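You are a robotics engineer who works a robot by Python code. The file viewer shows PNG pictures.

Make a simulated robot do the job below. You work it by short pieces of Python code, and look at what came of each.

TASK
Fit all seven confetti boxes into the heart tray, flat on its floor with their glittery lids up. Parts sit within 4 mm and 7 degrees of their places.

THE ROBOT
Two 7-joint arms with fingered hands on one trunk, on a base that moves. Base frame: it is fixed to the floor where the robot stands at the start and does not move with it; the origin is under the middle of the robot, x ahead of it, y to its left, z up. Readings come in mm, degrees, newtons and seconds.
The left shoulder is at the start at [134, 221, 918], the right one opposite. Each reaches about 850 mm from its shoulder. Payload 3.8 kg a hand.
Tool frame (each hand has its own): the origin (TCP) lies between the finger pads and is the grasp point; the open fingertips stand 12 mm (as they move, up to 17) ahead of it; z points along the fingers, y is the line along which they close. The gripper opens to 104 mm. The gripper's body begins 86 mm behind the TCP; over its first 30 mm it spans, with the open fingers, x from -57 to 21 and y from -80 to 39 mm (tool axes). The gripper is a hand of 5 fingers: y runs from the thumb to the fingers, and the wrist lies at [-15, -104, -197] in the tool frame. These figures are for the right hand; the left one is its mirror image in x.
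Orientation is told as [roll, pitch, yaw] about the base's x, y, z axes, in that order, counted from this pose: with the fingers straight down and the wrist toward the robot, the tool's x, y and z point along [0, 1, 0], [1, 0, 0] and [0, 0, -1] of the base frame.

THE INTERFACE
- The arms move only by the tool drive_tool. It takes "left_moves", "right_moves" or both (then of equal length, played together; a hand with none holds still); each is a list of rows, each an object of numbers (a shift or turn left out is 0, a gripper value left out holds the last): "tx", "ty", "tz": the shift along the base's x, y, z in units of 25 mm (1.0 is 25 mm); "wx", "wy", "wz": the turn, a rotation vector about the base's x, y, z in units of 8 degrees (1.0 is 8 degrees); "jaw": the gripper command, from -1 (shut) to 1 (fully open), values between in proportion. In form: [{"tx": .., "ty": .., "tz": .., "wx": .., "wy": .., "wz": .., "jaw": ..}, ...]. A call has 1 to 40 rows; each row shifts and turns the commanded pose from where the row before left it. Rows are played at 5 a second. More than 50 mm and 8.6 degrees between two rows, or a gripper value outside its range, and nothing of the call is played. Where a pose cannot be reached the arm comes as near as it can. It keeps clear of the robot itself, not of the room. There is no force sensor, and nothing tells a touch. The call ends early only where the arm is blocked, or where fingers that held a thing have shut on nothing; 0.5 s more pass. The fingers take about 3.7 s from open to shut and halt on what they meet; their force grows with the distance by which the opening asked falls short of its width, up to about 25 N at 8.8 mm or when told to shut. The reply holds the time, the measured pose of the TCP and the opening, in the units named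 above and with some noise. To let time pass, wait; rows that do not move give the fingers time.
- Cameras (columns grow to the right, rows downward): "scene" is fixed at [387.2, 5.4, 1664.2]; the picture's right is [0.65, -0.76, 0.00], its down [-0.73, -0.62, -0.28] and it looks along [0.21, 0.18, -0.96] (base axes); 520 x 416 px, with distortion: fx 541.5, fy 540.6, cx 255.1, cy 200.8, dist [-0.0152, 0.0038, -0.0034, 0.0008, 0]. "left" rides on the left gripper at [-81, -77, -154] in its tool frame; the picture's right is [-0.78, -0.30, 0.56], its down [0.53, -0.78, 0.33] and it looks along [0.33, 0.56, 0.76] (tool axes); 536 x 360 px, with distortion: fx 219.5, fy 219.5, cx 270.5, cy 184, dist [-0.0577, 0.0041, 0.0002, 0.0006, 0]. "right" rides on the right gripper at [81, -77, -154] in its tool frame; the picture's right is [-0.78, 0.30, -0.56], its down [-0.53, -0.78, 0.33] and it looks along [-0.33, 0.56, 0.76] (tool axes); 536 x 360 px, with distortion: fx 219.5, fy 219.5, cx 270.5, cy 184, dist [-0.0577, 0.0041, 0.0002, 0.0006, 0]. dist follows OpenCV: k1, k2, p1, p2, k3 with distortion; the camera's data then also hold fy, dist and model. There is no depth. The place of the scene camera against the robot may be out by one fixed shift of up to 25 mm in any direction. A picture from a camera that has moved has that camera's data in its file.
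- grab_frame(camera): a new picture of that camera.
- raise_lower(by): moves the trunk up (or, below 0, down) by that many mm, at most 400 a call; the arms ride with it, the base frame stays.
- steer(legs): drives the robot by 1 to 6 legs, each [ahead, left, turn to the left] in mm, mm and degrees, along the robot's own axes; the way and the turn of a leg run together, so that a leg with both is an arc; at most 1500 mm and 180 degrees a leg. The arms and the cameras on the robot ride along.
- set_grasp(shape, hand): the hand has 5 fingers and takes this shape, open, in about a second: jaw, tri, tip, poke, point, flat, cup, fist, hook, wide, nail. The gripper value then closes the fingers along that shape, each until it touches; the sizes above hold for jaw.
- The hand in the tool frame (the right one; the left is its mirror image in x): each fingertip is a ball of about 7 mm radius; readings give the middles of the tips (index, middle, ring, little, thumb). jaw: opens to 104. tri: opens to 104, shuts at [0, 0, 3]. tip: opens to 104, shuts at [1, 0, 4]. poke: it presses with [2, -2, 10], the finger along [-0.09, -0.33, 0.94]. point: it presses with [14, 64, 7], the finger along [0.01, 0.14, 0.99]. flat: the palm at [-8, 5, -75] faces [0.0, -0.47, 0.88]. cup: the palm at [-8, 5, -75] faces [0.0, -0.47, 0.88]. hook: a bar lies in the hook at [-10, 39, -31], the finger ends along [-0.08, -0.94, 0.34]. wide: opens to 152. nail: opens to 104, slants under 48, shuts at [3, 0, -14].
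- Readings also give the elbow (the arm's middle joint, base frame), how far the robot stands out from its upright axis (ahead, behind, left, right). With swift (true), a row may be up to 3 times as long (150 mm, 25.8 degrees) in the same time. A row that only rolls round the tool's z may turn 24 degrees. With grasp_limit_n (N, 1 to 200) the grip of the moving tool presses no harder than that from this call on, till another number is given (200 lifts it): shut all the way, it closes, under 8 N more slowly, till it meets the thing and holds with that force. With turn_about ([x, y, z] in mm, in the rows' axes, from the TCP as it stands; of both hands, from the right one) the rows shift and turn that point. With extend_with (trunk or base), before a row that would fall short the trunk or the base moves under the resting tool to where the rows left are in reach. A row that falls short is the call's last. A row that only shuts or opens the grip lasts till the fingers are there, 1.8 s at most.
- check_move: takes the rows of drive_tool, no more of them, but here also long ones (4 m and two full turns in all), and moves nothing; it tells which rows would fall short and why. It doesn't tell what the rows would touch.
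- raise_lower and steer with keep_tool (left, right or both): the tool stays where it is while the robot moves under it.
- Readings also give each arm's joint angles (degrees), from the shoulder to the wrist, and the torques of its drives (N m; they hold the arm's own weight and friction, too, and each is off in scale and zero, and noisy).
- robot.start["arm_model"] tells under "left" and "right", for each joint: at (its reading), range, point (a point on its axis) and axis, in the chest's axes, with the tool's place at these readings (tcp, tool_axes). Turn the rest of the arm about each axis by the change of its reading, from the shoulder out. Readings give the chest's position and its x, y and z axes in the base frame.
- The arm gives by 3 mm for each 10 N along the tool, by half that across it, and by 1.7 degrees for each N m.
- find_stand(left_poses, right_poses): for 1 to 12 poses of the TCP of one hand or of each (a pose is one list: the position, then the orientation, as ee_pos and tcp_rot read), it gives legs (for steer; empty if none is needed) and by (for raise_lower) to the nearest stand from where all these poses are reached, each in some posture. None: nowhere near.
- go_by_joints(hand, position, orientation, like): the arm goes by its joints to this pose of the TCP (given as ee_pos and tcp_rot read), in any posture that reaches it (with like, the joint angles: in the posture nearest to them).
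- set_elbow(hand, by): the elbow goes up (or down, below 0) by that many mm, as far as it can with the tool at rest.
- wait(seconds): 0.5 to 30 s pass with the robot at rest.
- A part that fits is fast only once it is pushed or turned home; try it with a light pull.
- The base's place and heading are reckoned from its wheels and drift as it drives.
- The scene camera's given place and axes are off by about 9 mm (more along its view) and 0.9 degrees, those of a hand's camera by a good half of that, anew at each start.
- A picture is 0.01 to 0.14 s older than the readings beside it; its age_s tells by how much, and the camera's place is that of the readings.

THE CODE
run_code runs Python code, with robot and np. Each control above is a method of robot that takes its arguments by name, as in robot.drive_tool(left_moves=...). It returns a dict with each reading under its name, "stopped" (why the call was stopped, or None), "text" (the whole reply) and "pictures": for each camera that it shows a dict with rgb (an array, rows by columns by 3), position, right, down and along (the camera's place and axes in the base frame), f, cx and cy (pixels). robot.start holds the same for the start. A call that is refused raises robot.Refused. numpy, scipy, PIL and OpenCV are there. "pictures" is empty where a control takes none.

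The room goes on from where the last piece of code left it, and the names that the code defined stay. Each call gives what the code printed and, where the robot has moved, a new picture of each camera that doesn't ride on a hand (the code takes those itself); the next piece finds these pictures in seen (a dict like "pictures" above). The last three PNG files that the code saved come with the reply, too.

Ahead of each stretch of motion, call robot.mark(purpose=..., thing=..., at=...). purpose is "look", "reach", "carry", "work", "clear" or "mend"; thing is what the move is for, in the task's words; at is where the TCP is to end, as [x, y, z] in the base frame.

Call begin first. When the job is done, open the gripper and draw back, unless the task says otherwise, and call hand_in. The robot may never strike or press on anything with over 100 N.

Request:
begin()

```text
The code runs in /workdir/runs/start0.
time_s: 0.0
left_ee_pos: [480.5, 377.6, 1040.3]
left_tcp_rot: [0.0, -0.1, 0.0]
left_gripper_width: 103.8
left_shape: jaw
left_fingertips: [[-6.6, 58.0, 2.8], [11.0, 59.3, 3.5], [28.6, 60.5, -0.7], [43.1, 56.9, -19.2], [-0.3, -58.4, 2.1]]
left_joint angles: [126.3, 72.6, -39.9, 102.1, 87.0, -115.2, 25.4]
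left_joint torques: [7.4, -2.33, 4.7, -0.87, -0.22, 0.54, 0.01]
left_elbow: [231.6, 492.0, 955.4]
right_ee_pos: [462.6, -38.7, 1024.5]
right_tcp_rot: [0.0, 0.0, -0.1]
right_gripper_width: 103.7
right_shape: jaw
right_fingertips: [[6.2, 57.4, 2.5], [-11.0, 59.6, 3.9], [-28.0, 58.8, 0.3], [-41.7, 57.2, -18.7], [-0.2, -58.6, 2.3]]
right_joint angles: [144.0, 28.4, -61.7, 108.0, -90.6, 115.2, -102.5]
right_joint torques: [8.7, -0.05, 6.36, -3.22, -0.69, -0.18, -0.1]
right_elbow: [362.0, -335.0, 1055.1]
trunk travel left (down, up): [-36.0, 421.0]
robot x, y, heading: [4.3, -0.4, 0.1]
stands out: [556.0, 316.0, 565.0, 407.0]
chest position: [98.8, 0.0, 934.9]
chest axes: [[0.8967, 0.0, -0.4426], [0.0, 1.0, -0.0001], [0.4426, 0.0001, 0.8967]]
at 0 s; pictures: scene
```

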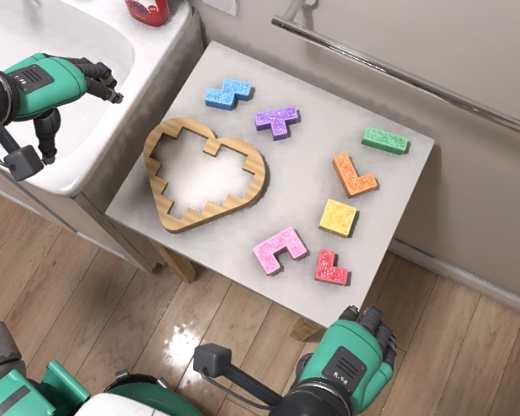

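```python
from PIL import Image
import cv2, json
print(robot.start.keys())
for k,v in robot.start.items():
    if k not in('pictures','text'): print(k,v)
P=robot.start['pictures']
for k,v in P.items(): print(k,{a:(b if a!='rgb' else b.shape) for a,b in v.items()})
s=P['scene']
Image.fromarray(s['rgb']).crop((100,30,440,330)).resize((1360,1200),Image.BICUBIC).save('s.png')
for c in ('left','right'):
    r=robot.grab_frame(camera=c)
    print(r['text'])
    v=r['pictures'][c]
    print({a:(b if a!='rgb' else b.shape) for a,b in v.items()})
    Image.fromarray(v['rgb']).resize((1072,720),Image.BICUBIC).save(c+'.png')
```

```text
dict_keys(['stopped', 'text', 'time_s', 'left_ee_pos', 'left_tcp_rot', 'left_gripper_width', 'left_shape', 'left_fingertips', 'left_joint angles', 'left_joint torques', 'left_elbow', 'right_ee_pos', 'right_tcp_rot', 'right_gripper_width', 'right_shape', 'right_fingertips', 'right_joint angles', 'right_joint torques', 'right_elbow', 'trunk travel left (down, up)', 'robot x, y, heading', 'stands out', 'chest position', 'chest axes', 'pictures', 'arm_model'])
stopped None
time_s 0.0
left_ee_pos [480.5, 377.6, 1040.3]
left_tcp_rot [0.0, -0.1, 0.0]
left_gripper_width 103.8
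left_shape jaw
left_fingertips [[-6.6, 58.0, 2.8], [11.0, 59.3, 3.5], [28.6, 60.5, -0.7], [43.1, 56.9, -19.2], [-0.3, -58.4, 2.1]]
left_joint angles [126.3, 72.6, -39.9, 102.1, 87.0, -115.2, 25.4]
left_joint torques [7.4, -2.33, 4.7, -0.87, -0.22, 0.54, 0.01]
left_elbow [231.6, 492.0, 955.4]
right_ee_pos [462.6, -38.7, 1024.5]
right_tcp_rot [0.0, 0.0, -0.1]
right_gripper_width 103.7
right_shape jaw
right_fingertips [[6.2, 57.4, 2.5], [-11.0, 59.6, 3.9], [-28.0, 58.8, 0.3], [-41.7, 57.2, -18.7], [-0.2, -58.6, 2.3]]
right_joint angles [144.0, 28.4, -61.7, 108.0, -90.6, 115.2, -102.5]
right_joint torques [8.7, -0.05, 6.36, -3.22, -0.69, -0.18, -0.1]
right_elbow [362.0, -335.0, 1055.1]
trunk travel left (down, up) [-36.0, 421.0]
robot x, y, heading [4.3, -0.4, 0.1]
stands out [556.0, 316.0, 565.0, 407.0]
chest position [98.8, 0.0, 934.9]
chest axes [[0.8967, 0.0, -0.4426], [0.0, 1.0, -0.0001], [0.4426, 0.0001, 0.8967]]
arm_model {'left': {'at': [126.29, 72.63, -39.93, 102.15, 87.02, -115.17, 25.39], 'range': [[-66.0, 170.0], [-23.0, 147.0], [-147.0, 147.0], [2.0, 144.0], [-164.0, 164.0], [-115.0, 115.0], [-172.0, 172.0]], 'point': [[39.5, 152.0, 0.1], [39.5, 221.0, 0.1], [60.6, 304.6, 15.6], [111.0, 494.0, 80.8], [116.9, 479.7, 188.7], [114.2, 393.1, 394.2], [163.3, 393.1, 369.5]], 'axis': [[0.0, -1.0, -0.0001], [-0.5922, -0.0001, 0.8058], [-0.2405, -0.9544, -0.1769], [0.9698, -0.2289, -0.0838], [0.0121, 0.3883, -0.9215], [-0.1928, -0.9033, -0.3832], [-0.8932, -0.0002, 0.4497]], 'slides': [False, False, False, False, False, False, False], 'tcp': [295.2, 378.1, 263.6], 'tool_axes': [[-0.0001, 1.0, 0.0001], [0.8967, 0.0, 0.4426], [0.4426, 0.0002, -0.8967]]}, 'right': {'at': [144.05, 28.35, -61.68, 108.0, -90.62, 115.16, -102.51], 'range': [[-66.0, 170.0], [-23.0, 147.0], [-147.0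, 147.0], [2.0, 144.0], [-164.0, 164.0], [-115.0, 115.0], [-172.0, 172.0]], 'point': [[39.6, -152.2, 0.1], [39.6, -221.2, 0.1], [84.8, -262.8, 62.5], [186.3, -337.0, 226.4], [168.9, -250.5, 290.6], [103.9, -53.5, 372.3], [153.0, -53.4, 347.6]], 'axis': [[0.0, -1.0, -0.0001], [0.8097, 0.0001, -0.5868], [0.5164, -0.4749, 0.7126], [-0.845, -0.4175, 0.3341], [-0.2916, 0.8835, 0.3665], [-0.4391, 0.2167, -0.8719], [0.8931, 0.0002, -0.4498]], 'slides': [False, False, False, False, False, False, False], 'tcp': [284.8, -38.4, 241.7], 'tool_axes': [[-0.0001, 1.0, 0.0001], [0.8967, 0.0001, 0.4426], [0.4426, 0.0001, -0.8967]]}}
scene {'position': array([ 387.2,    5.4, 1664.2]), 'right': array([ 0.6463, -0.7631,  0.    ]), 'down': array([-0.7326, -0.6205, -0.2798]), 'along': array([ 0.2135,  0.1808, -0.9601]), 'f': 541.5, 'cx': 255.1, 'cy': 200.8, 'fy': 540.6, 'dist': array([-0.0152,  0.0038, -0.0034,  0.0008,  0.    ]), 'model': 'radial', 'age_s': 0.063, 'rgb': (416, 520, 3)}
right {'position': array([ 384.7,   42.9, 1179.1]), 'right': array([ 0.2967, -0.7756,  0.5572]), 'down': array([-0.7761, -0.5358, -0.3325]), 'along': array([ 0.5564, -0.3338, -0.761 ]), 'f': 219.5, 'cx': 270.5, 'cy': 184.0, 'fy': 219.5, 'dist': array([-0.0577,  0.0041,  0.0002,  0.0006,  0.    ]), 'model': 'radial', 'age_s': 0.028, 'rgb': (360, 536, 3)}
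left {'position': array([ 405.1,  296.9, 1194.1]), 'right': array([-0.2951, -0.7755, -0.5582]), 'down': array([-0.7766,  0.535 , -0.3327]), 'along': array([ 0.5567,  0.3352, -0.7601]), 'f': 219.5, 'cx': 270.5, 'cy': 184.0, 'fy': 219.5, 'dist': array([-0.0577,  0.0041,  0.0002,  0.0006,  0.    ]), 'model': 'radial', 'age_s': 0.045, 'rgb': (360, 536, 3)}
taken
{'position': array([ 405.1,  296.9, 1194.1]), 'right': array([-0.2951, -0.7755, -0.5582]), 'down': array([-0.7766,  0.535 , -0.3327]), 'along': array([ 0.5567,  0.3352, -0.7601]), 'f': 219.5, 'cx': 270.5, 'cy': 184.0, 'fy': 219.5, 'dist': array([-0.0577,  0.0041,  0.0002,  0.0006,  0.    ]), 'model': 'radial', 'age_s': 0.045, 'rgb': (360, 536, 3)}
taken
{'position': array([ 384.7,   42.9, 1179.1]), 'right': array([ 0.2967, -0.7756,  0.5572]), 'down': array([-0.7761, -0.5358, -0.3325]), 'along': array([ 0.5564, -0.3338, -0.761 ]), 'f': 219.5, 'cx': 270.5, 'cy': 184.0, 'fy': 219.5, 'dist': array([-0.0577,  0.0041,  0.0002,  0.0006,  0.    ]), 'model': 'radial', 'age_s': 0.028, 'rgb': (360, 536, 3)}
at 0 s; pictures: s.png, left.png, right.png
```

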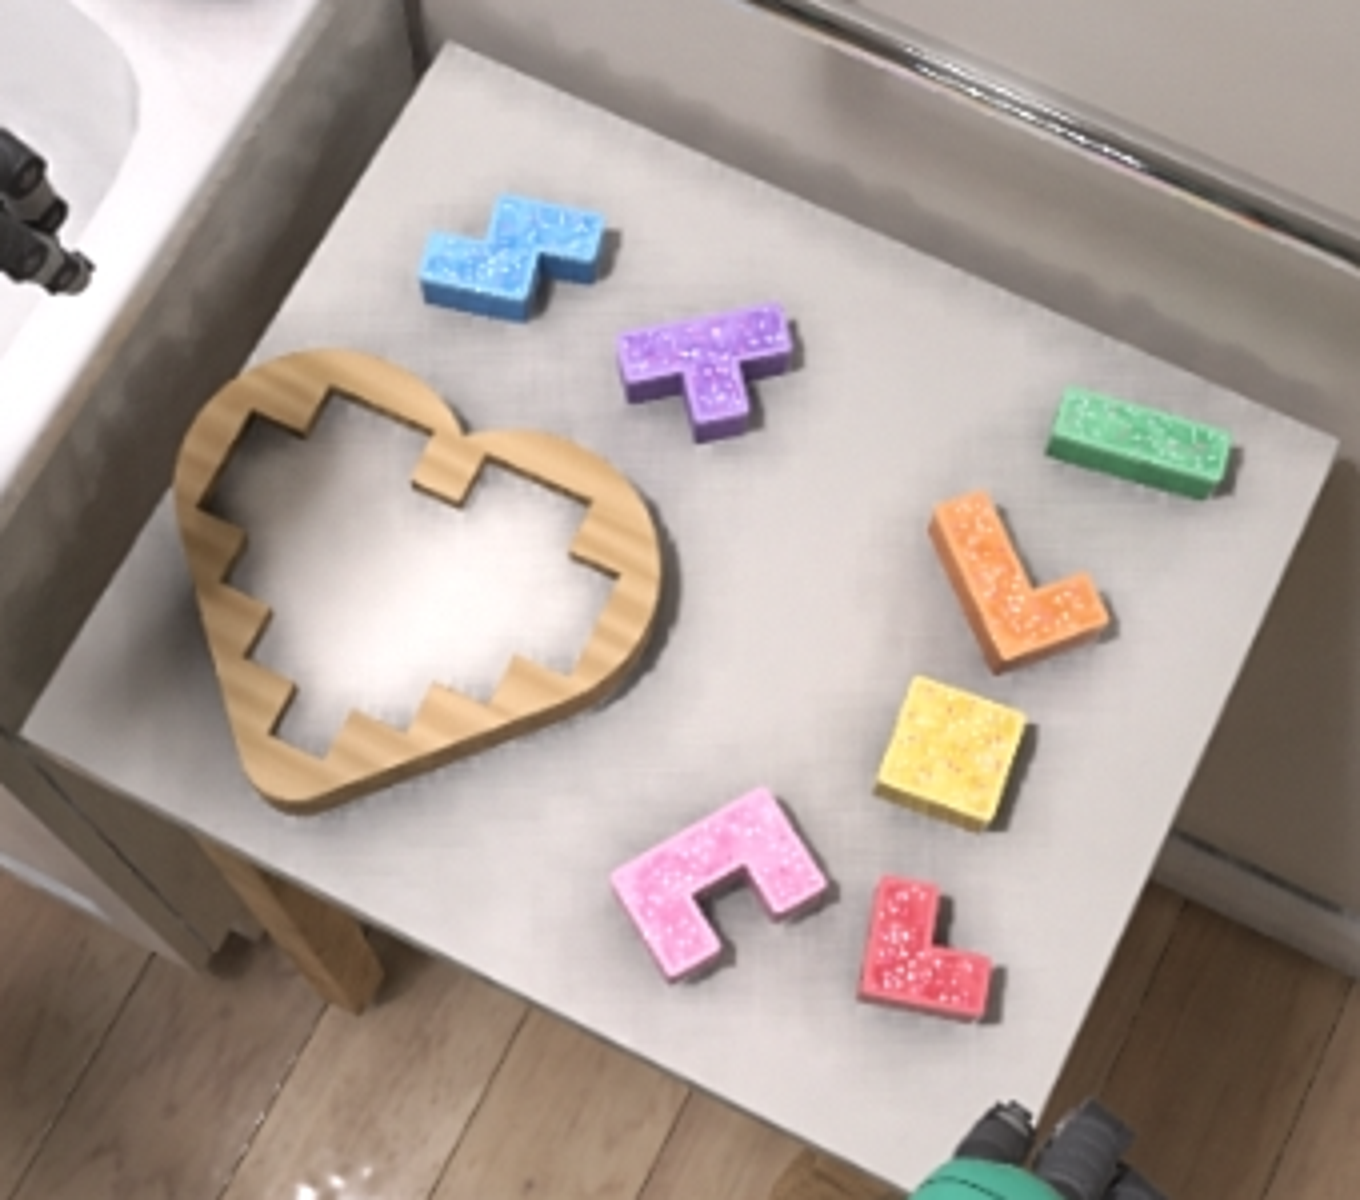

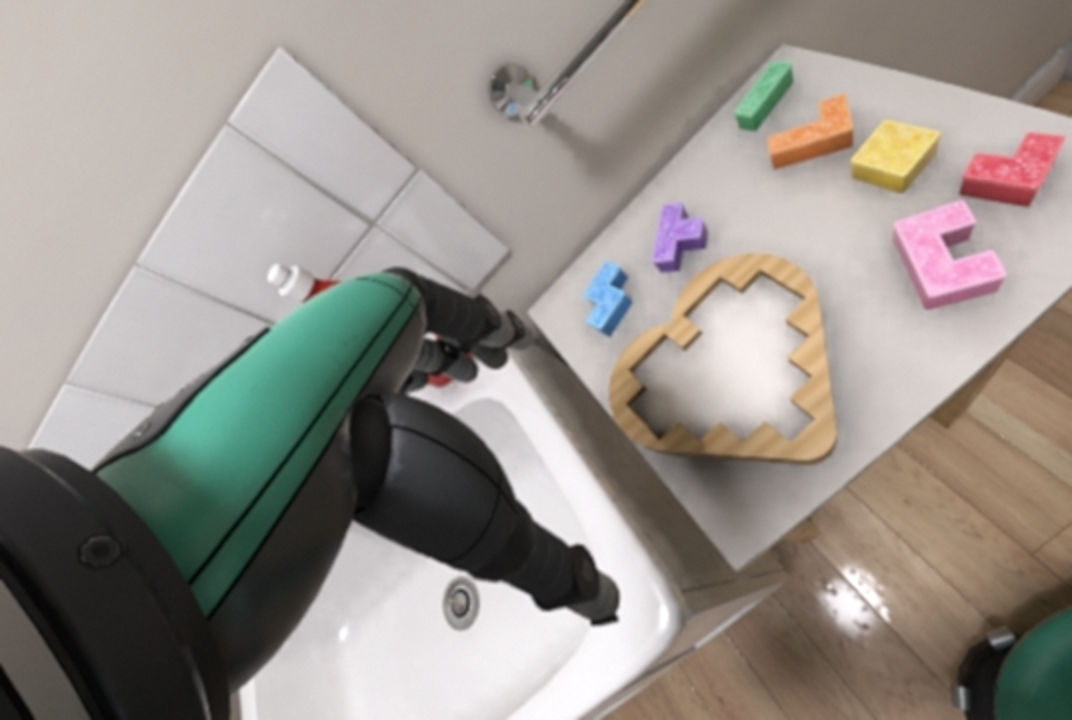

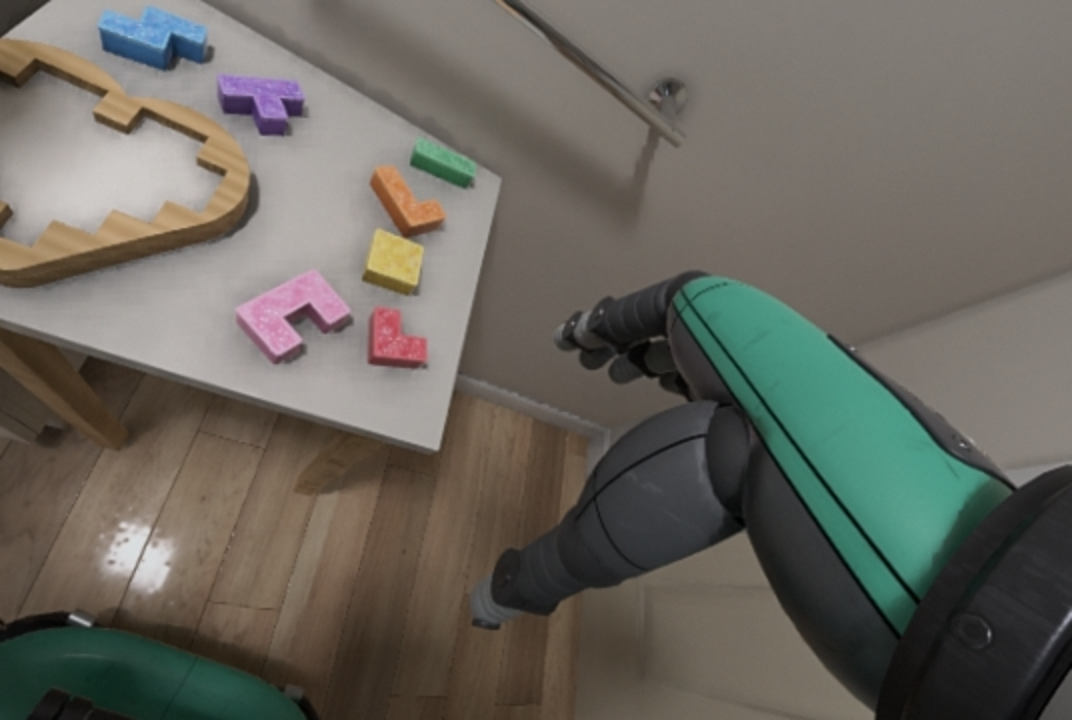

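```python
def snap(c,n=6):
    fs=[];ps=[];R=[]
    for i in range(n):
        v=robot.grab_frame(camera=c)['pictures'][c]
        fs.append(v['rgb'].astype(np.float32)); ps.append(v['position']); R.append([v['right'],v['down'],v['along']])
    R=np.mean(R,0); U,_,Vt=np.linalg.svd(R); R=U@Vt
    return dict(name=c,img=np.mean(fs,0),p=np.mean(ps,0),R=R,K=np.array([[v['f'],0,v['cx']],[0,v['fy'],v['cy']],[0,0,1]]),dist=np.array(v['dist']),sd=np.std(fs,0).mean(),psd=np.std(ps,0))
V0={c:snap(c,8) for c in('scene','left','right')}
for c in V0: print(c,V0[c]['sd'],V0[c]['psd'])
def crop(v,box,sc,fn=None,pts=None,polys=None,grid=True):
    x0,y0,x1,y1=box
    im=np.clip(v['img'],0,255)
    M=np.array([[sc,0,-x0*sc],[0,sc,-y0*sc]],float)
    o=cv2.warpAffine(im,M,(int((x1-x0)*sc),int((y1-y0)*sc)),flags=cv2.INTER_CUBIC)
    o=np.ascontiguousarray(np.clip(o,0,255).astype(np.uint8))
    if grid:
        for x in range(int(np.ceil(x0/10)*10),int(x1),10):
            cv2.line(o,(int((x-x0)*sc),0),(int((x-x0)*sc),8),(0,0,0),1); cv2.putText(o,str(x),(int((x-x0)*sc)-12,20),0,0.4,(255,0,0),1)
            for y in range(int(np.ceil(y0/10)*10),int(y1),10): cv2.circle(o,(int((x-x0)*sc),int((y-y0)*sc)),1,(0,0,0),-1)
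        for y in range(int(np.ceil(y0/10)*10),int(y1),10):
            cv2.line(o,(0,int((y-y0)*sc)),(8,int((y-y0)*sc)),(0,0,0),1); cv2.putText(o,str(y),(10,int((y-y0)*sc)+4),0,0.4,(255,0,0),1)
    if polys:
        for pl,col in polys:
            q=((np.array(pl)-[x0,y0])*sc*16).astype(np.int32)
            cv2.polylines(o,[q],True,col,1,cv2.LINE_AA,4)
    if pts is not None:
        for p in pts:
            cv2.circle(o,tuple(((np.array(p)-[x0,y0])*sc*16).astype(int)),48,(255,0,0),1,cv2.LINE_AA,4)
    if fn: Image.fromarray(o).save(fn)
    return o
crop(V0['scene'],(135,65,310,245),7,'a.png');crop(V0['left'],(280,90,430,240),8,'b.png');crop(V0['right'],(0,0,260,195),5.5,'c.png');
```

```text
scene 0.7328775 [5.68434189e-14 8.88178420e-16 2.27373675e-13]
left 3.084737 [5.68434189e-14 5.68434189e-14 2.27373675e-13]
right 4.506032 [5.68434189e-14 7.10542736e-15 2.27373675e-13]
at 0 s; pictures: a.png, b.png, c.png
```

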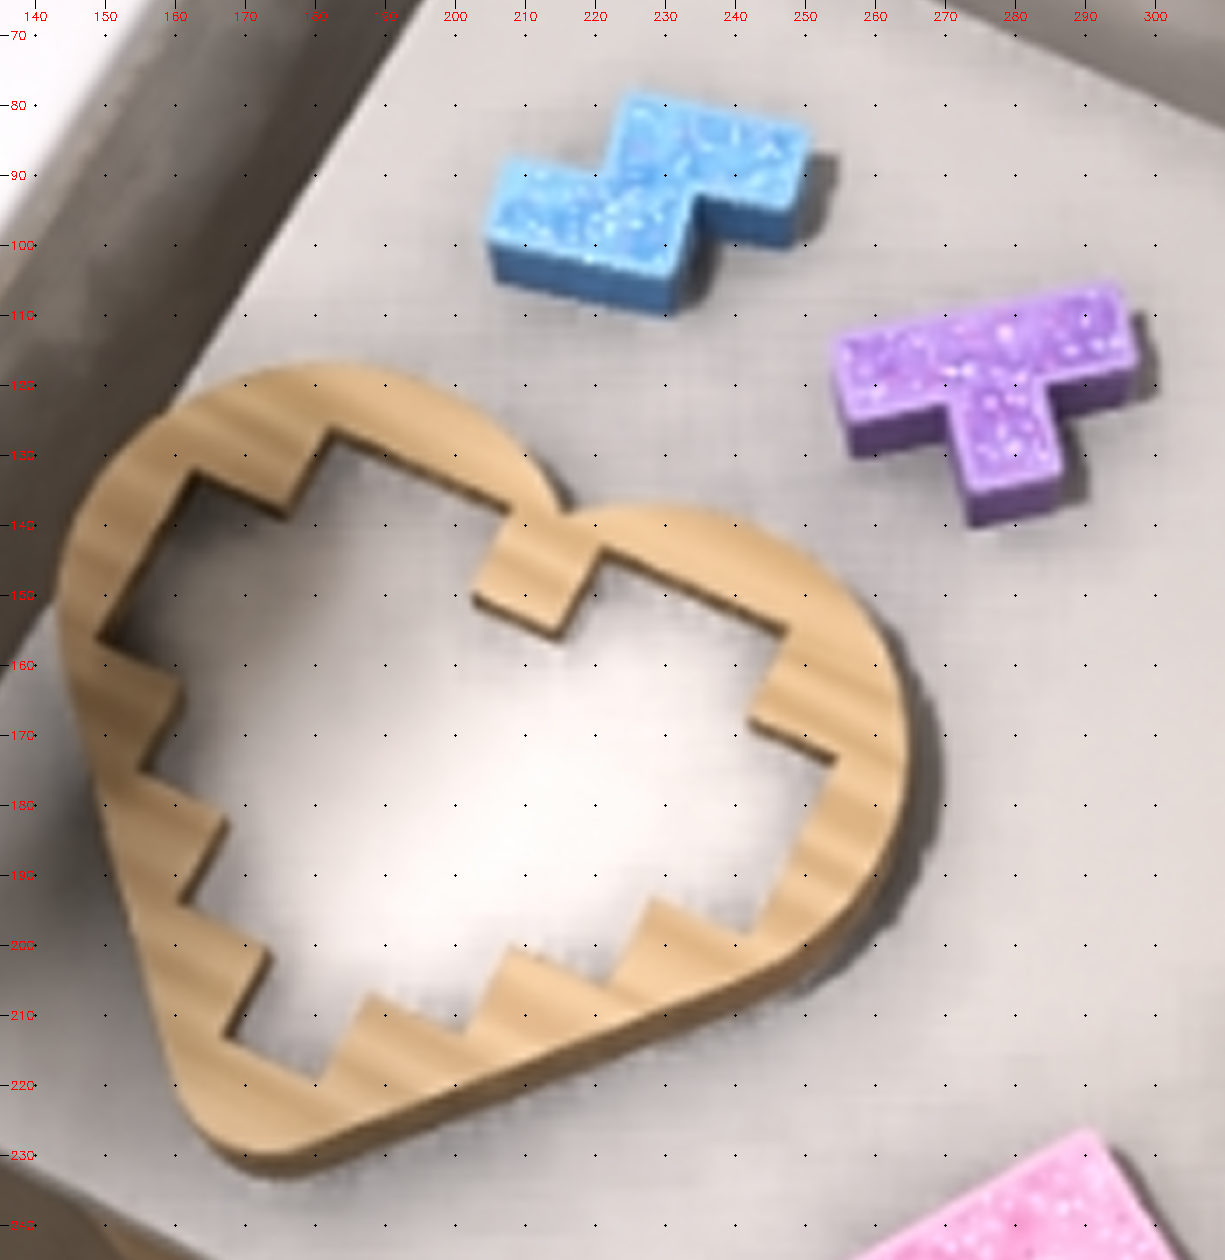

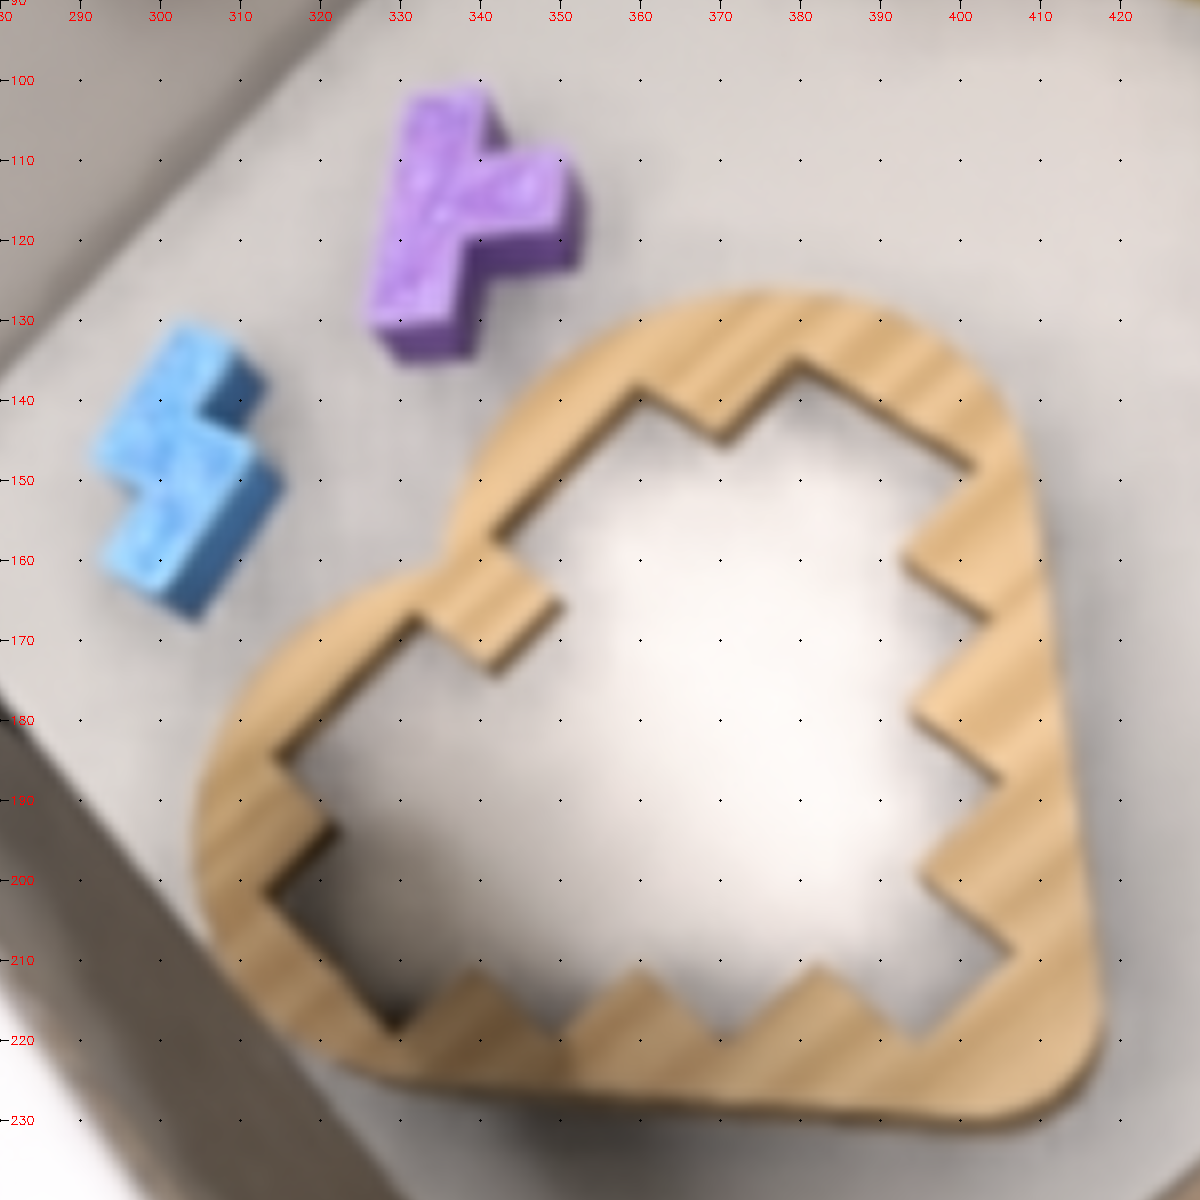

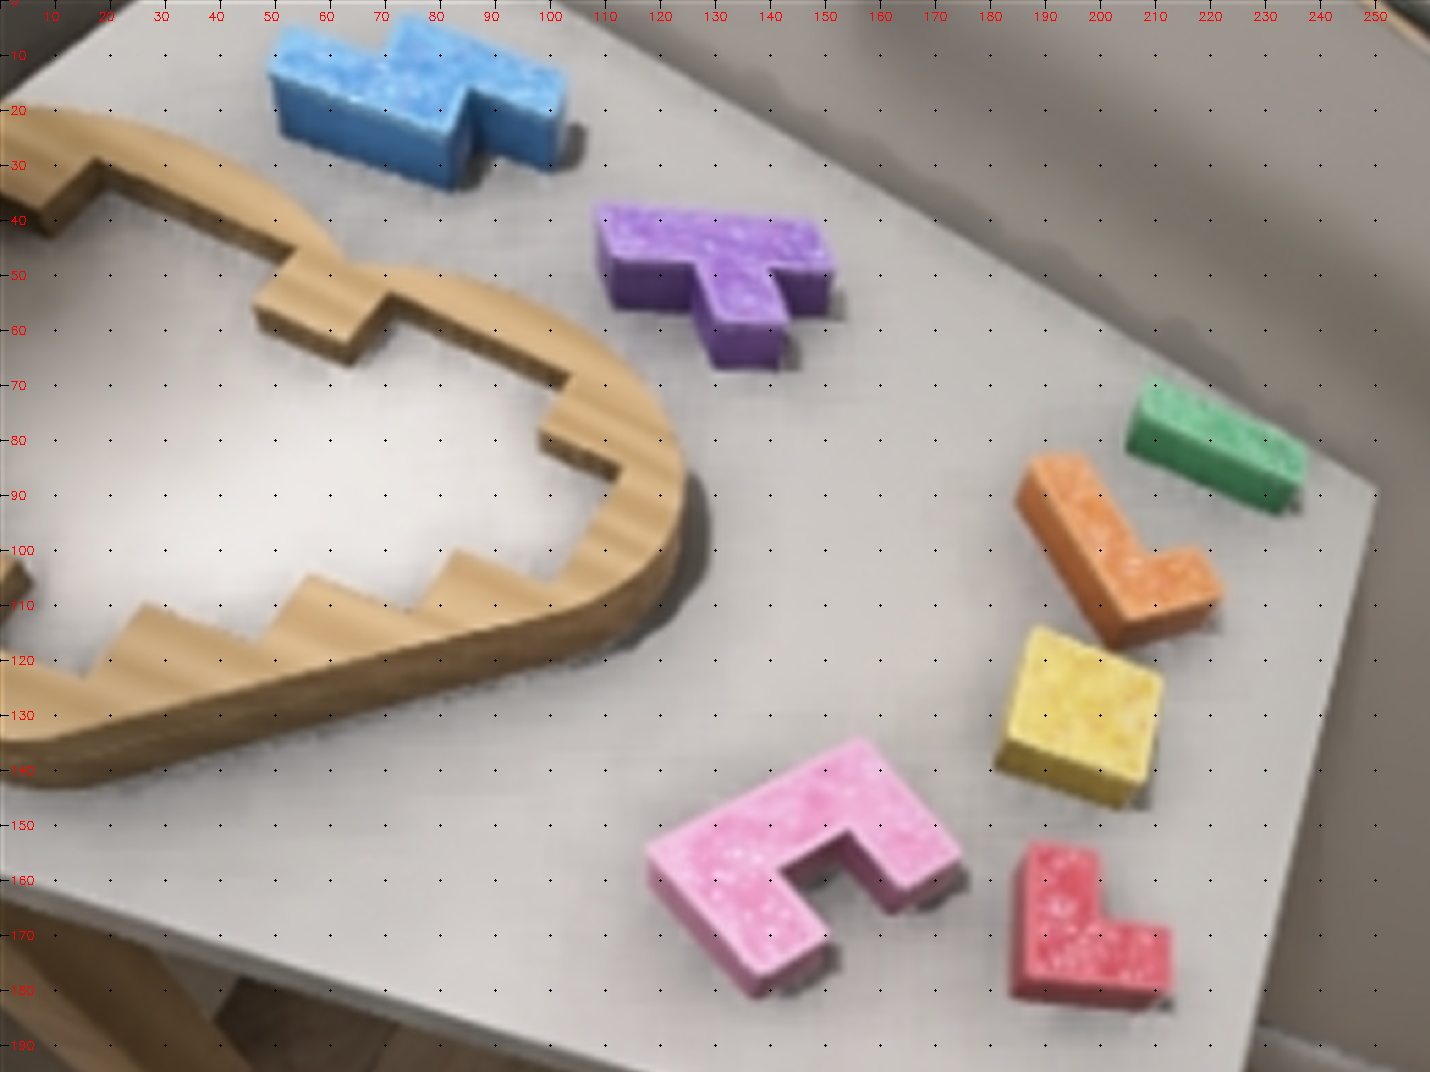

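```python
crop(V0['scene'],(240,115,440,295),7,'a.png');crop(V0['left'],(355,15,536,165),7,'b.png');
```

```text
at 0 s; pictures: a.png, b.png
```

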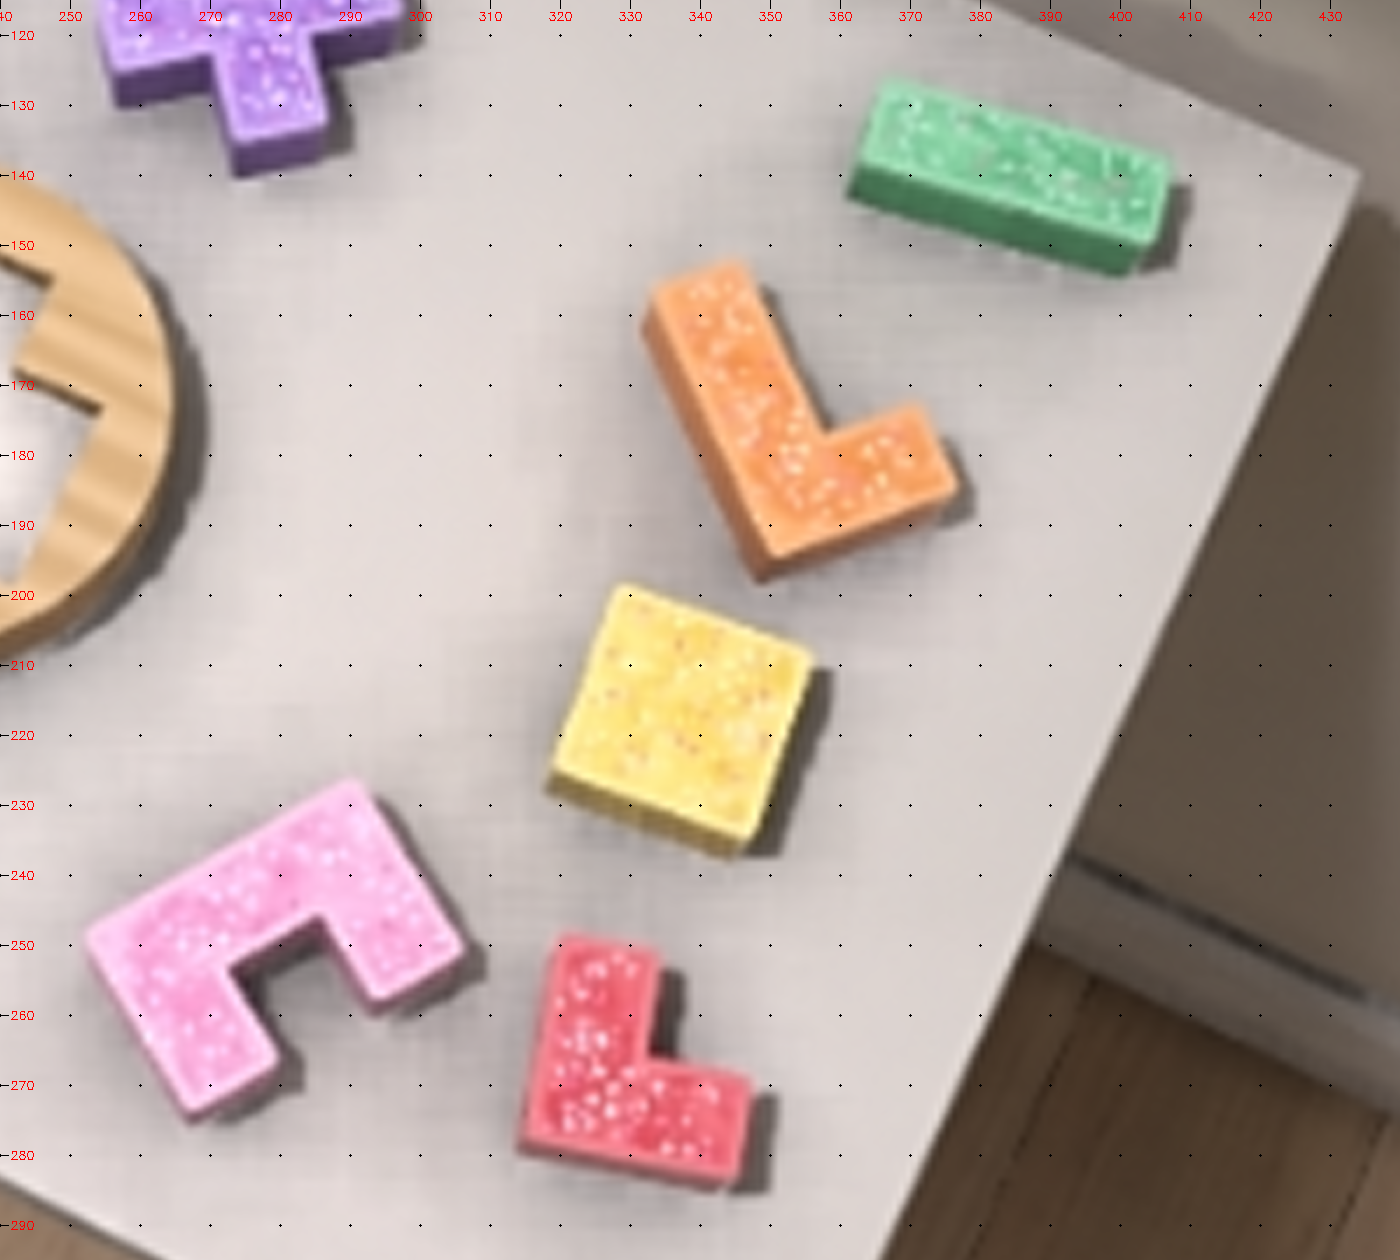

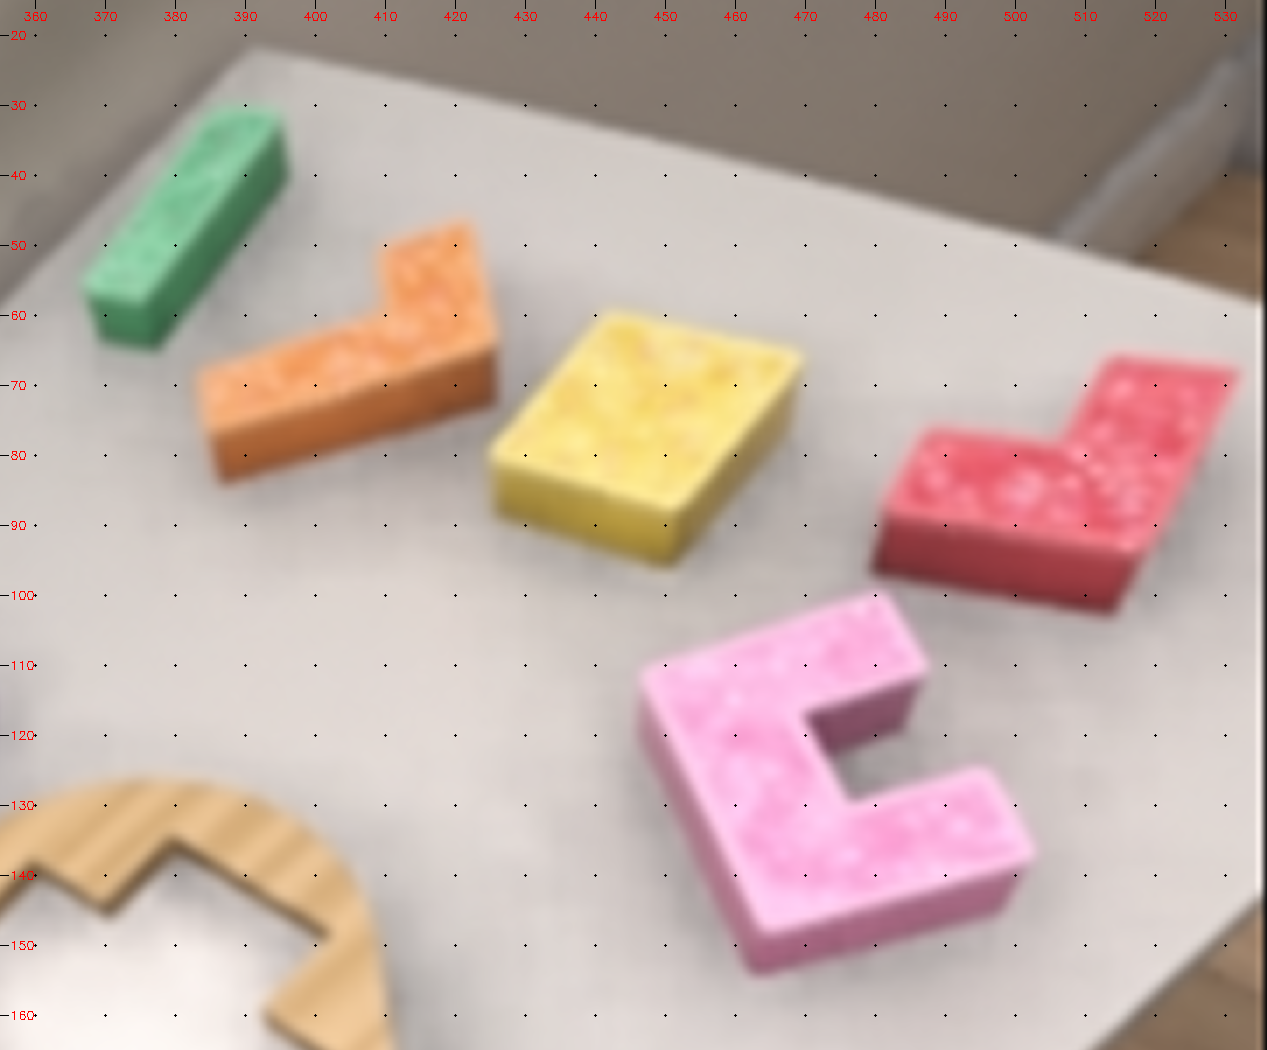

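```python
from scipy.optimize import least_squares
from scipy.spatial.transform import Rotation as Rot
POLY=dict(tray=[(3,0),(4,0),(4,1),(5,1),(5,2),(6,2),(6,3),(7,3),(7,5),(6,5),(6,6),(4,6),(4,5),(3,5),(3,6),(1,6),(1,5),(0,5),(0,3),(1,3),(1,2),(2,2),(2,1),(3,1)],
 S=[(0,0),(2,0),(2,1),(3,1),(3,2),(1,2),(1,1),(0,1)],T=[(1,0),(2,0),(2,1),(3,1),(3,2),(0,2),(0,1),(1,1)],I=[(0,0),(3,0),(3,1),(0,1)],
 L=[(0,0),(2,0),(2,1),(1,1),(1,3),(0,3)],O=[(0,0),(2,0),(2,2),(0,2)],U=[(0,0),(1,0),(1,1),(2,1),(2,0),(3,0),(3,2),(0,2)],V=[(0,0),(2,0),(2,1),(1,1),(1,2),(0,2)])
CELLS=dict(S=[(0,0),(1,0),(1,1),(2,1)],T=[(0,1),(1,1),(2,1),(1,0)],I=[(0,0),(1,0),(2,0)],L=[(0,0),(1,0),(0,1),(0,2)],O=[(0,0),(1,0),(0,1),(1,1)],U=[(0,1),(1,1),(2,1),(0,0),(2,0)],V=[(0,0),(1,0),(0,1)])
obs=[]
def add(cam,org,sc,name,top,bot={}):
    for i,p in enumerate(top):
        if p is not None: obs.append((cam,name,i,'t',np.array(p)/sc+org))
    for k,p in bot.items(): obs.append((cam,name,POLY[name].index(k),'b',np.array(p)/sc+org))
A=('scene',(135,65),7);B=('left',(280,90),8);C=('right',(0,0),5.5);A2=('scene',(240,115),7);B2=('left',(355,15),7)
add(*A,'tray',[(222,1037),(320,1080),(368,992),(463,1035),(510,944),(607,987),(652,895),(750,938),(838,757),(746,716),(790,624),(600,543),(556,630),(470,592),(514,505),(329,424),(283,507),(191,467),(93,638),(180,680),(135,770),(222,815),(177,903),(265,948)])
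add(*B,'tray',[(918,1045),(1018,950),(918,870),(1005,778),(908,706),(995,617),(901,556),(978,465),(797,353),(722,430),(637,382),(488,535),(558,595),(490,667),(413,608),(268,755),(331,820),(260,890),(393,1038),(475,965),(555,1040),(640,963),(725,1045),(820,960)])
add(*C,'tray',[None,(88,680),(143,602),(255,645),(308,574),(412,613),(455,548),(553,585),(622,465),(537,430),(573,373),(388,291),(343,345),(252,305),(298,247),(97,157),(42,208)],{(4,5):(348,367),(3,5):(259,329),(1,5):(50,238),(6,5):(541,449)})
add(*A,'S',[(486,240),(672,277),(692,193),(789,209),(809,126),(622,89),(603,171),(506,155)],{(0,0):(495,283),(2,0):(675,317),(3,1):(790,250)})
add(*B,'S',[(160,598),(255,442),(197,412),(238,345),(180,318),(88,462),(140,490),(98,567)],{(0,0):(195,626),(2,0):(288,485)})
add(*C,'S',[(268,70),(447,133),(468,88),(556,115),(570,70),(400,10),(378,52),(290,25)],{(0,0):(282,135),(2,0):(452,192),(3,1):(555,172)})
add(*A,'T',[(966,492),(1063,476),(1044,383),(1138,367),(1121,280),(830,332),(846,421),(948,402)],{(1,0):(968,528),(0,1):(850,460)})
add(*B,'T',[(560,228),(568,145),(478,155),(487,85),(405,94),(365,325),(452,318),(465,238)],{(0,2):(397,366),(0,1):(476,360),(1,0):(580,270)})
add(*C,'T',[(712,322),(788,322),(768,267),(836,268),(820,218),(592,200),(603,257),(695,262)],{(1,0):(713,369),(2,0):(783,370),(0,1):(612,310)})
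add(*A2,'I',[(853,165),(1147,243),(1174,155),(882,76)],{(0,0):(846,198),(3,0):(1128,278)})
add(*B2,'I',[(146,302),(284,112),(220,101),(81,293)],{(0,0):(160,350),(0,1):(98,343),(3,0):(290,178)})
add(*C,'I',[(1130,420),(1298,482),(1310,440),(1147,374)],{(0,0):(1125,450),(3,0):(1285,517)})
add(*A2,'L',[(773,558),(961,490),(922,400),(825,434),(744,256),(650,288)],{(0,0):(760,584),(0,3):(641,325)})
add(*B2,'L',[(499,342),(472,217),(378,246),(386,312),(194,370),(209,433)],{(0,0):(497,404),(0,3):(221,486)})
add(*C,'L',[(1127,620),(1226,597),(1202,545),(1146,557),(1085,452),(1028,457)],{(0,0):(1115,652),(0,3):(1015,500)})
add(*A2,'O',[(551,765),(750,839),(816,653),(617,580)],{(0,0):(545,793),(2,0):(737,861)})
add(*B2,'O',[(674,510),(805,351),(606,309),(486,459)],{(0,0):(674,570),(0,2):(495,517)})
add(*C,'O',[(1003,735),(1142,783),(1165,677),(1035,625)],{(0,0):(994,768),(2,0):(1126,810)})
add(*A2,'U',[(190,1112),(281,1060),(226,968),(322,913),(376,1002),(467,949),(357,775),(83,935)])
add(*B2,'U',[(1037,855),(990,765),(850,803),(803,712),(931,673),(886,588),(638,670),(762,933)],{(0,2):(755,977),(0,0):(1003,912)})
add(*C,'U',[(757,977),(830,935),(777,872),(850,830),(901,892),(964,853),(864,735),(645,850)])
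add(*A2,'V',[(524,1137),(737,1177),(754,1074),(645,1055),(661,949),(557,931)])
add(*B2,'V',[(1141,552),(1242,368),(1108,354),(1060,440),(925,427),(882,512)],{(0,0):(1115,616),(0,2):(872,572)})
add(*C,'V',[(1023,975),(1172,988),(1172,927),(1100,920),(1100,848),(1028,840)])
def offs(name):
    P=np.array(POLY[name],float);n=len(P);o=[]
    for i in range(n):
        a=P[i]-P[i-1];b=P[(i+1)%n]-P[i];a/=np.linalg.norm(a);b/=np.linalg.norm(b)
        o.append(np.array([a[1],-a[0]])+np.array([b[1],-b[0]]))
    return np.array(o)
OFF={k:offs(k) for k in POLY}
CEN={k:np.mean(CELLS[k],0)+.5 for k in CELLS};CEN['tray']=np.array([3.5,3.5])
def R2(d): a=np.radians(d);return np.array([[np.cos(a),-np.sin(a)],[np.sin(a),np.cos(a)]])
def outline(name,pose,c,g): # g outward growth
    L=(np.array(POLY[name])-CEN[name])*c+OFF[name]*g
    return L@R2(pose[2]).T+pose[:2]
def camcor(v,d):
    R=Rot.from_rotvec(np.radians(d[3:6])).as_matrix()@v['R']; return v['p']+v['R'].T@d[:3],R
def proj(v,X,d=np.zeros(6)):
    p,R=camcor(v,d);Y=(np.atleast_2d(X)-p)@R.T;x=Y[:,0]/Y[:,2];y=Y[:,1]/Y[:,2];k1,k2,p1,p2,k3=v['dist'];r=x*x+y*y;f=1+k1*r+k2*r*r
    return np.c_[(x*f+2*p1*x*y+p2*(r+2*x*x))*v['K'][0,0]+v['K'][0,2],(y*f+p1*(r+2*y*y)+2*p2*x*y)*v['K'][1,1]+v['K'][1,2]]
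def ray(v,px,d=np.zeros(6)):
    p,R=camcor(v,d);u=cv2.undistortPointsIter(np.array(px,float).reshape(-1,1,2),v['K'],v['dist'],None,None,(3,50,1e-9)).reshape(-1,2)
    return p,np.c_[u,np.ones(len(u))]@R
def back(v,px,z,d=np.zeros(6)):
    p,D=ray(v,px,d);return p+D*((z-p[2])/D[:,2:3])
NAMES=list(POLY)
x0=[]
for n in NAMES:
    o=[q for q in obs if q[0]=='scene' and q[1]==n and q[3]=='t'];W=back(V0['scene'],[q[4] for q in o],800)[:,:2];L=np.array(POLY[n])-CEN[n]
    a=(L-L.mean(0))@[1,1j];b=(W-W.mean(0))@[1,1j];s=(b*a.conj()).sum()/(abs(a)**2).sum();t=W.mean(0)@[1,1j]-s*(L.mean(0)@[1,1j]);x0+=[t.real,t.imag,np.degrees(np.angle(s))]
x0=np.r_[x0,24,-.5,.5,800,780,795,785,np.zeros(18)]
CI=dict(scene=0,left=1,right=2)
def res(x):
    c,g,gt,zt,zb,ztt,ztf=x[24:31];r=[]
    O={n:outline(n,x[3*i:3*i+3],c,gt if n=='tray' else g) for i,n in enumerate(NAMES)}
    for cam,n,i,tb,p in obs:
        z=(ztt if tb=='t' else ztf) if n=='tray' else (zt if tb=='t' else zb)
        r+=list((proj(V0[cam],np.r_[O[n][i],z],x[31+6*CI[cam]:37+6*CI[cam]])[0]-p)/.4)
    return np.r_[r,x[31:]/np.array([15,15,18,.6,.6,.6]+[3,3,4,.35,.35,.35]*2)]
S0=least_squares(res,x0,loss='soft_l1');x=S0.x
np.set_printoptions(precision=2,suppress=True,linewidth=160)
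sd=np.sqrt(np.diag(np.linalg.inv(S0.jac.T@S0.jac)))
for i,n in enumerate(NAMES):print(n,x[3*i:3*i+3],sd[3*i:3*i+3])
print(x[24:31],sd[24:31]);print(x[31:].reshape(3,6));print(np.sqrt(np.mean(res(x)[:-18]**2))*.4)
```

```text
tray [576.43 298.86 -75.1 ] [4.59 3.85 0.29]
S [725.04 362.53 -61.99] [6.99 5.   0.44]
T [739.91 261.85 -37.93] [7.19 3.77 0.46]
I [832.55  94.12 -66.51] [8.85 3.76 0.51]
L [742.38  94.84 -29.21] [7.23 3.5  0.42]
O [667.74  70.13 -70.45] [5.97 3.54 0.48]
U [562.41 110.61 -19.34] [4.37 3.03 0.38]
V [591.04  27.55 -60.95] [4.81 3.89 0.45]
[ 25.08  -0.47   0.71 802.85 779.82 807.79 798.02] [0.47 0.07 0.11 8.48 8.9  8.32 8.52]
[[ -2.69 -10.13   1.54  -1.29   0.14  -0.04]
 [  1.08   2.88  -1.24  -0.14  -0.22  -0.13]
 [  1.47  -1.97   1.45   0.52   0.4    0.26]]
0.35792067017707707
at 0 s; pictures: none, as the robot has not moved
```

```python
TR={(3,0)}|{(i,1) for i in(2,3,4)}|{(i,2) for i in range(1,6)}|{(i,j) for i in range(7) for j in(3,4)}|{(1,5),(2,5),(4,5),(5,5)}
PL={}
for n,cs in CELLS.items():
    d={}
    for k in range(4):
        q=np.round((np.array(cs)+.5)@R2(90*k).T-.5).astype(int)
        for a in range(-4,11):
            for b in range(-4,11):
                s=frozenset(map(tuple,(q+[a,b]).tolist()))
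                if s<=TR:d.setdefault(s,[]).append(k)
    PL[n]=d
SOL=[]
def go(free,left,cur):
    if not left:SOL.append(dict(cur));return
    c=min(free)
    for n in left:
        for s in PL[n]:
            if c in s and s<=free: go(free-s,left-{n},cur+[(n,s)])
go(frozenset(TR),set(CELLS),[])
POSE={n:x[3*i:3*i+3].copy() for i,n in enumerate(NAMES)}
wrap=lambda a:(a+180)%360-180
print(len(SOL))
for si,s in enumerate(SOL):
    print(si,{n:round(min([wrap(POSE['tray'][2]+90*k-POSE[n][2]) for k in PL[n][s[n]]],key=abs)) for n in CELLS})
    for j in range(5,-1,-1): print('   ',' '.join(next((n for n in s if (i,j) in s[n]),'.') for i in range(7)))
D0={c:x[31+6*i:37+6*i].copy() for c,i in CI.items()}
def tri(l):
    A_=np.zeros((3,3));b=np.zeros(3);rs=[]
    for v,px,d in l:
        p,D=ray(v,px,d);D=D[0]/np.linalg.norm(D[0]);M=np.eye(3)-np.outer(D,D);A_+=M;b+=M@p;rs.append((M,p))
    X=np.linalg.solve(A_,b);return X,[round(np.linalg.norm(M@(X-p)),1) for M,p in rs]
T_=lambda **k:tri([(V0[c],p,D0[c]) for c,p in k.items()])
print('table',T_(scene=(434.3,139.7),left=(391,21.5),right=(250.5,88.5)),T_(scene=(105.5,213),left=(368.5,285)),T_(scene=(212,40),left=(264,156)),back(V0['right'],(218.5,224.5),780,D0['right']))
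print('bar end',T_(scene=(273,20),left=(265,60)),'mount',T_(scene=(309,0),left=(258,46)))
crop(V0['scene'],(0,0,330,280),4,'a.png');crop(V0['left'],(200,0,420,360),3.5,'b.png');
```

```text
1
0 {'S': 77, 'T': -37, 'I': -9, 'L': 44, 'O': -5, 'U': 124, 'V': 76}
    . V U . U S .
    V V U U U S S
    I I I L O O S
    . L L L O O .
    . . T T T . .
    . . . T . . .
table (array([898.61,  27.25, 779.09]), [np.float64(0.5), np.float64(0.9), np.float64(0.5)]) (array([422.71, 379.29, 775.08]), [np.float64(0.9), np.float64(0.9)]) (array([798.22, 467.45, 775.19]), [np.float64(0.3), np.float64(0.3)]) [[524.91 -60.88 780.  ]]
bar end (array([786.52, 314.1 , 983.23]), [np.float64(1.4), np.float64(1.4)]) mount (array([858.93, 306.27, 971.97]), [np.float64(4.5), np.float64(4.5)])
at 0 s; pictures: a.png, b.png
```

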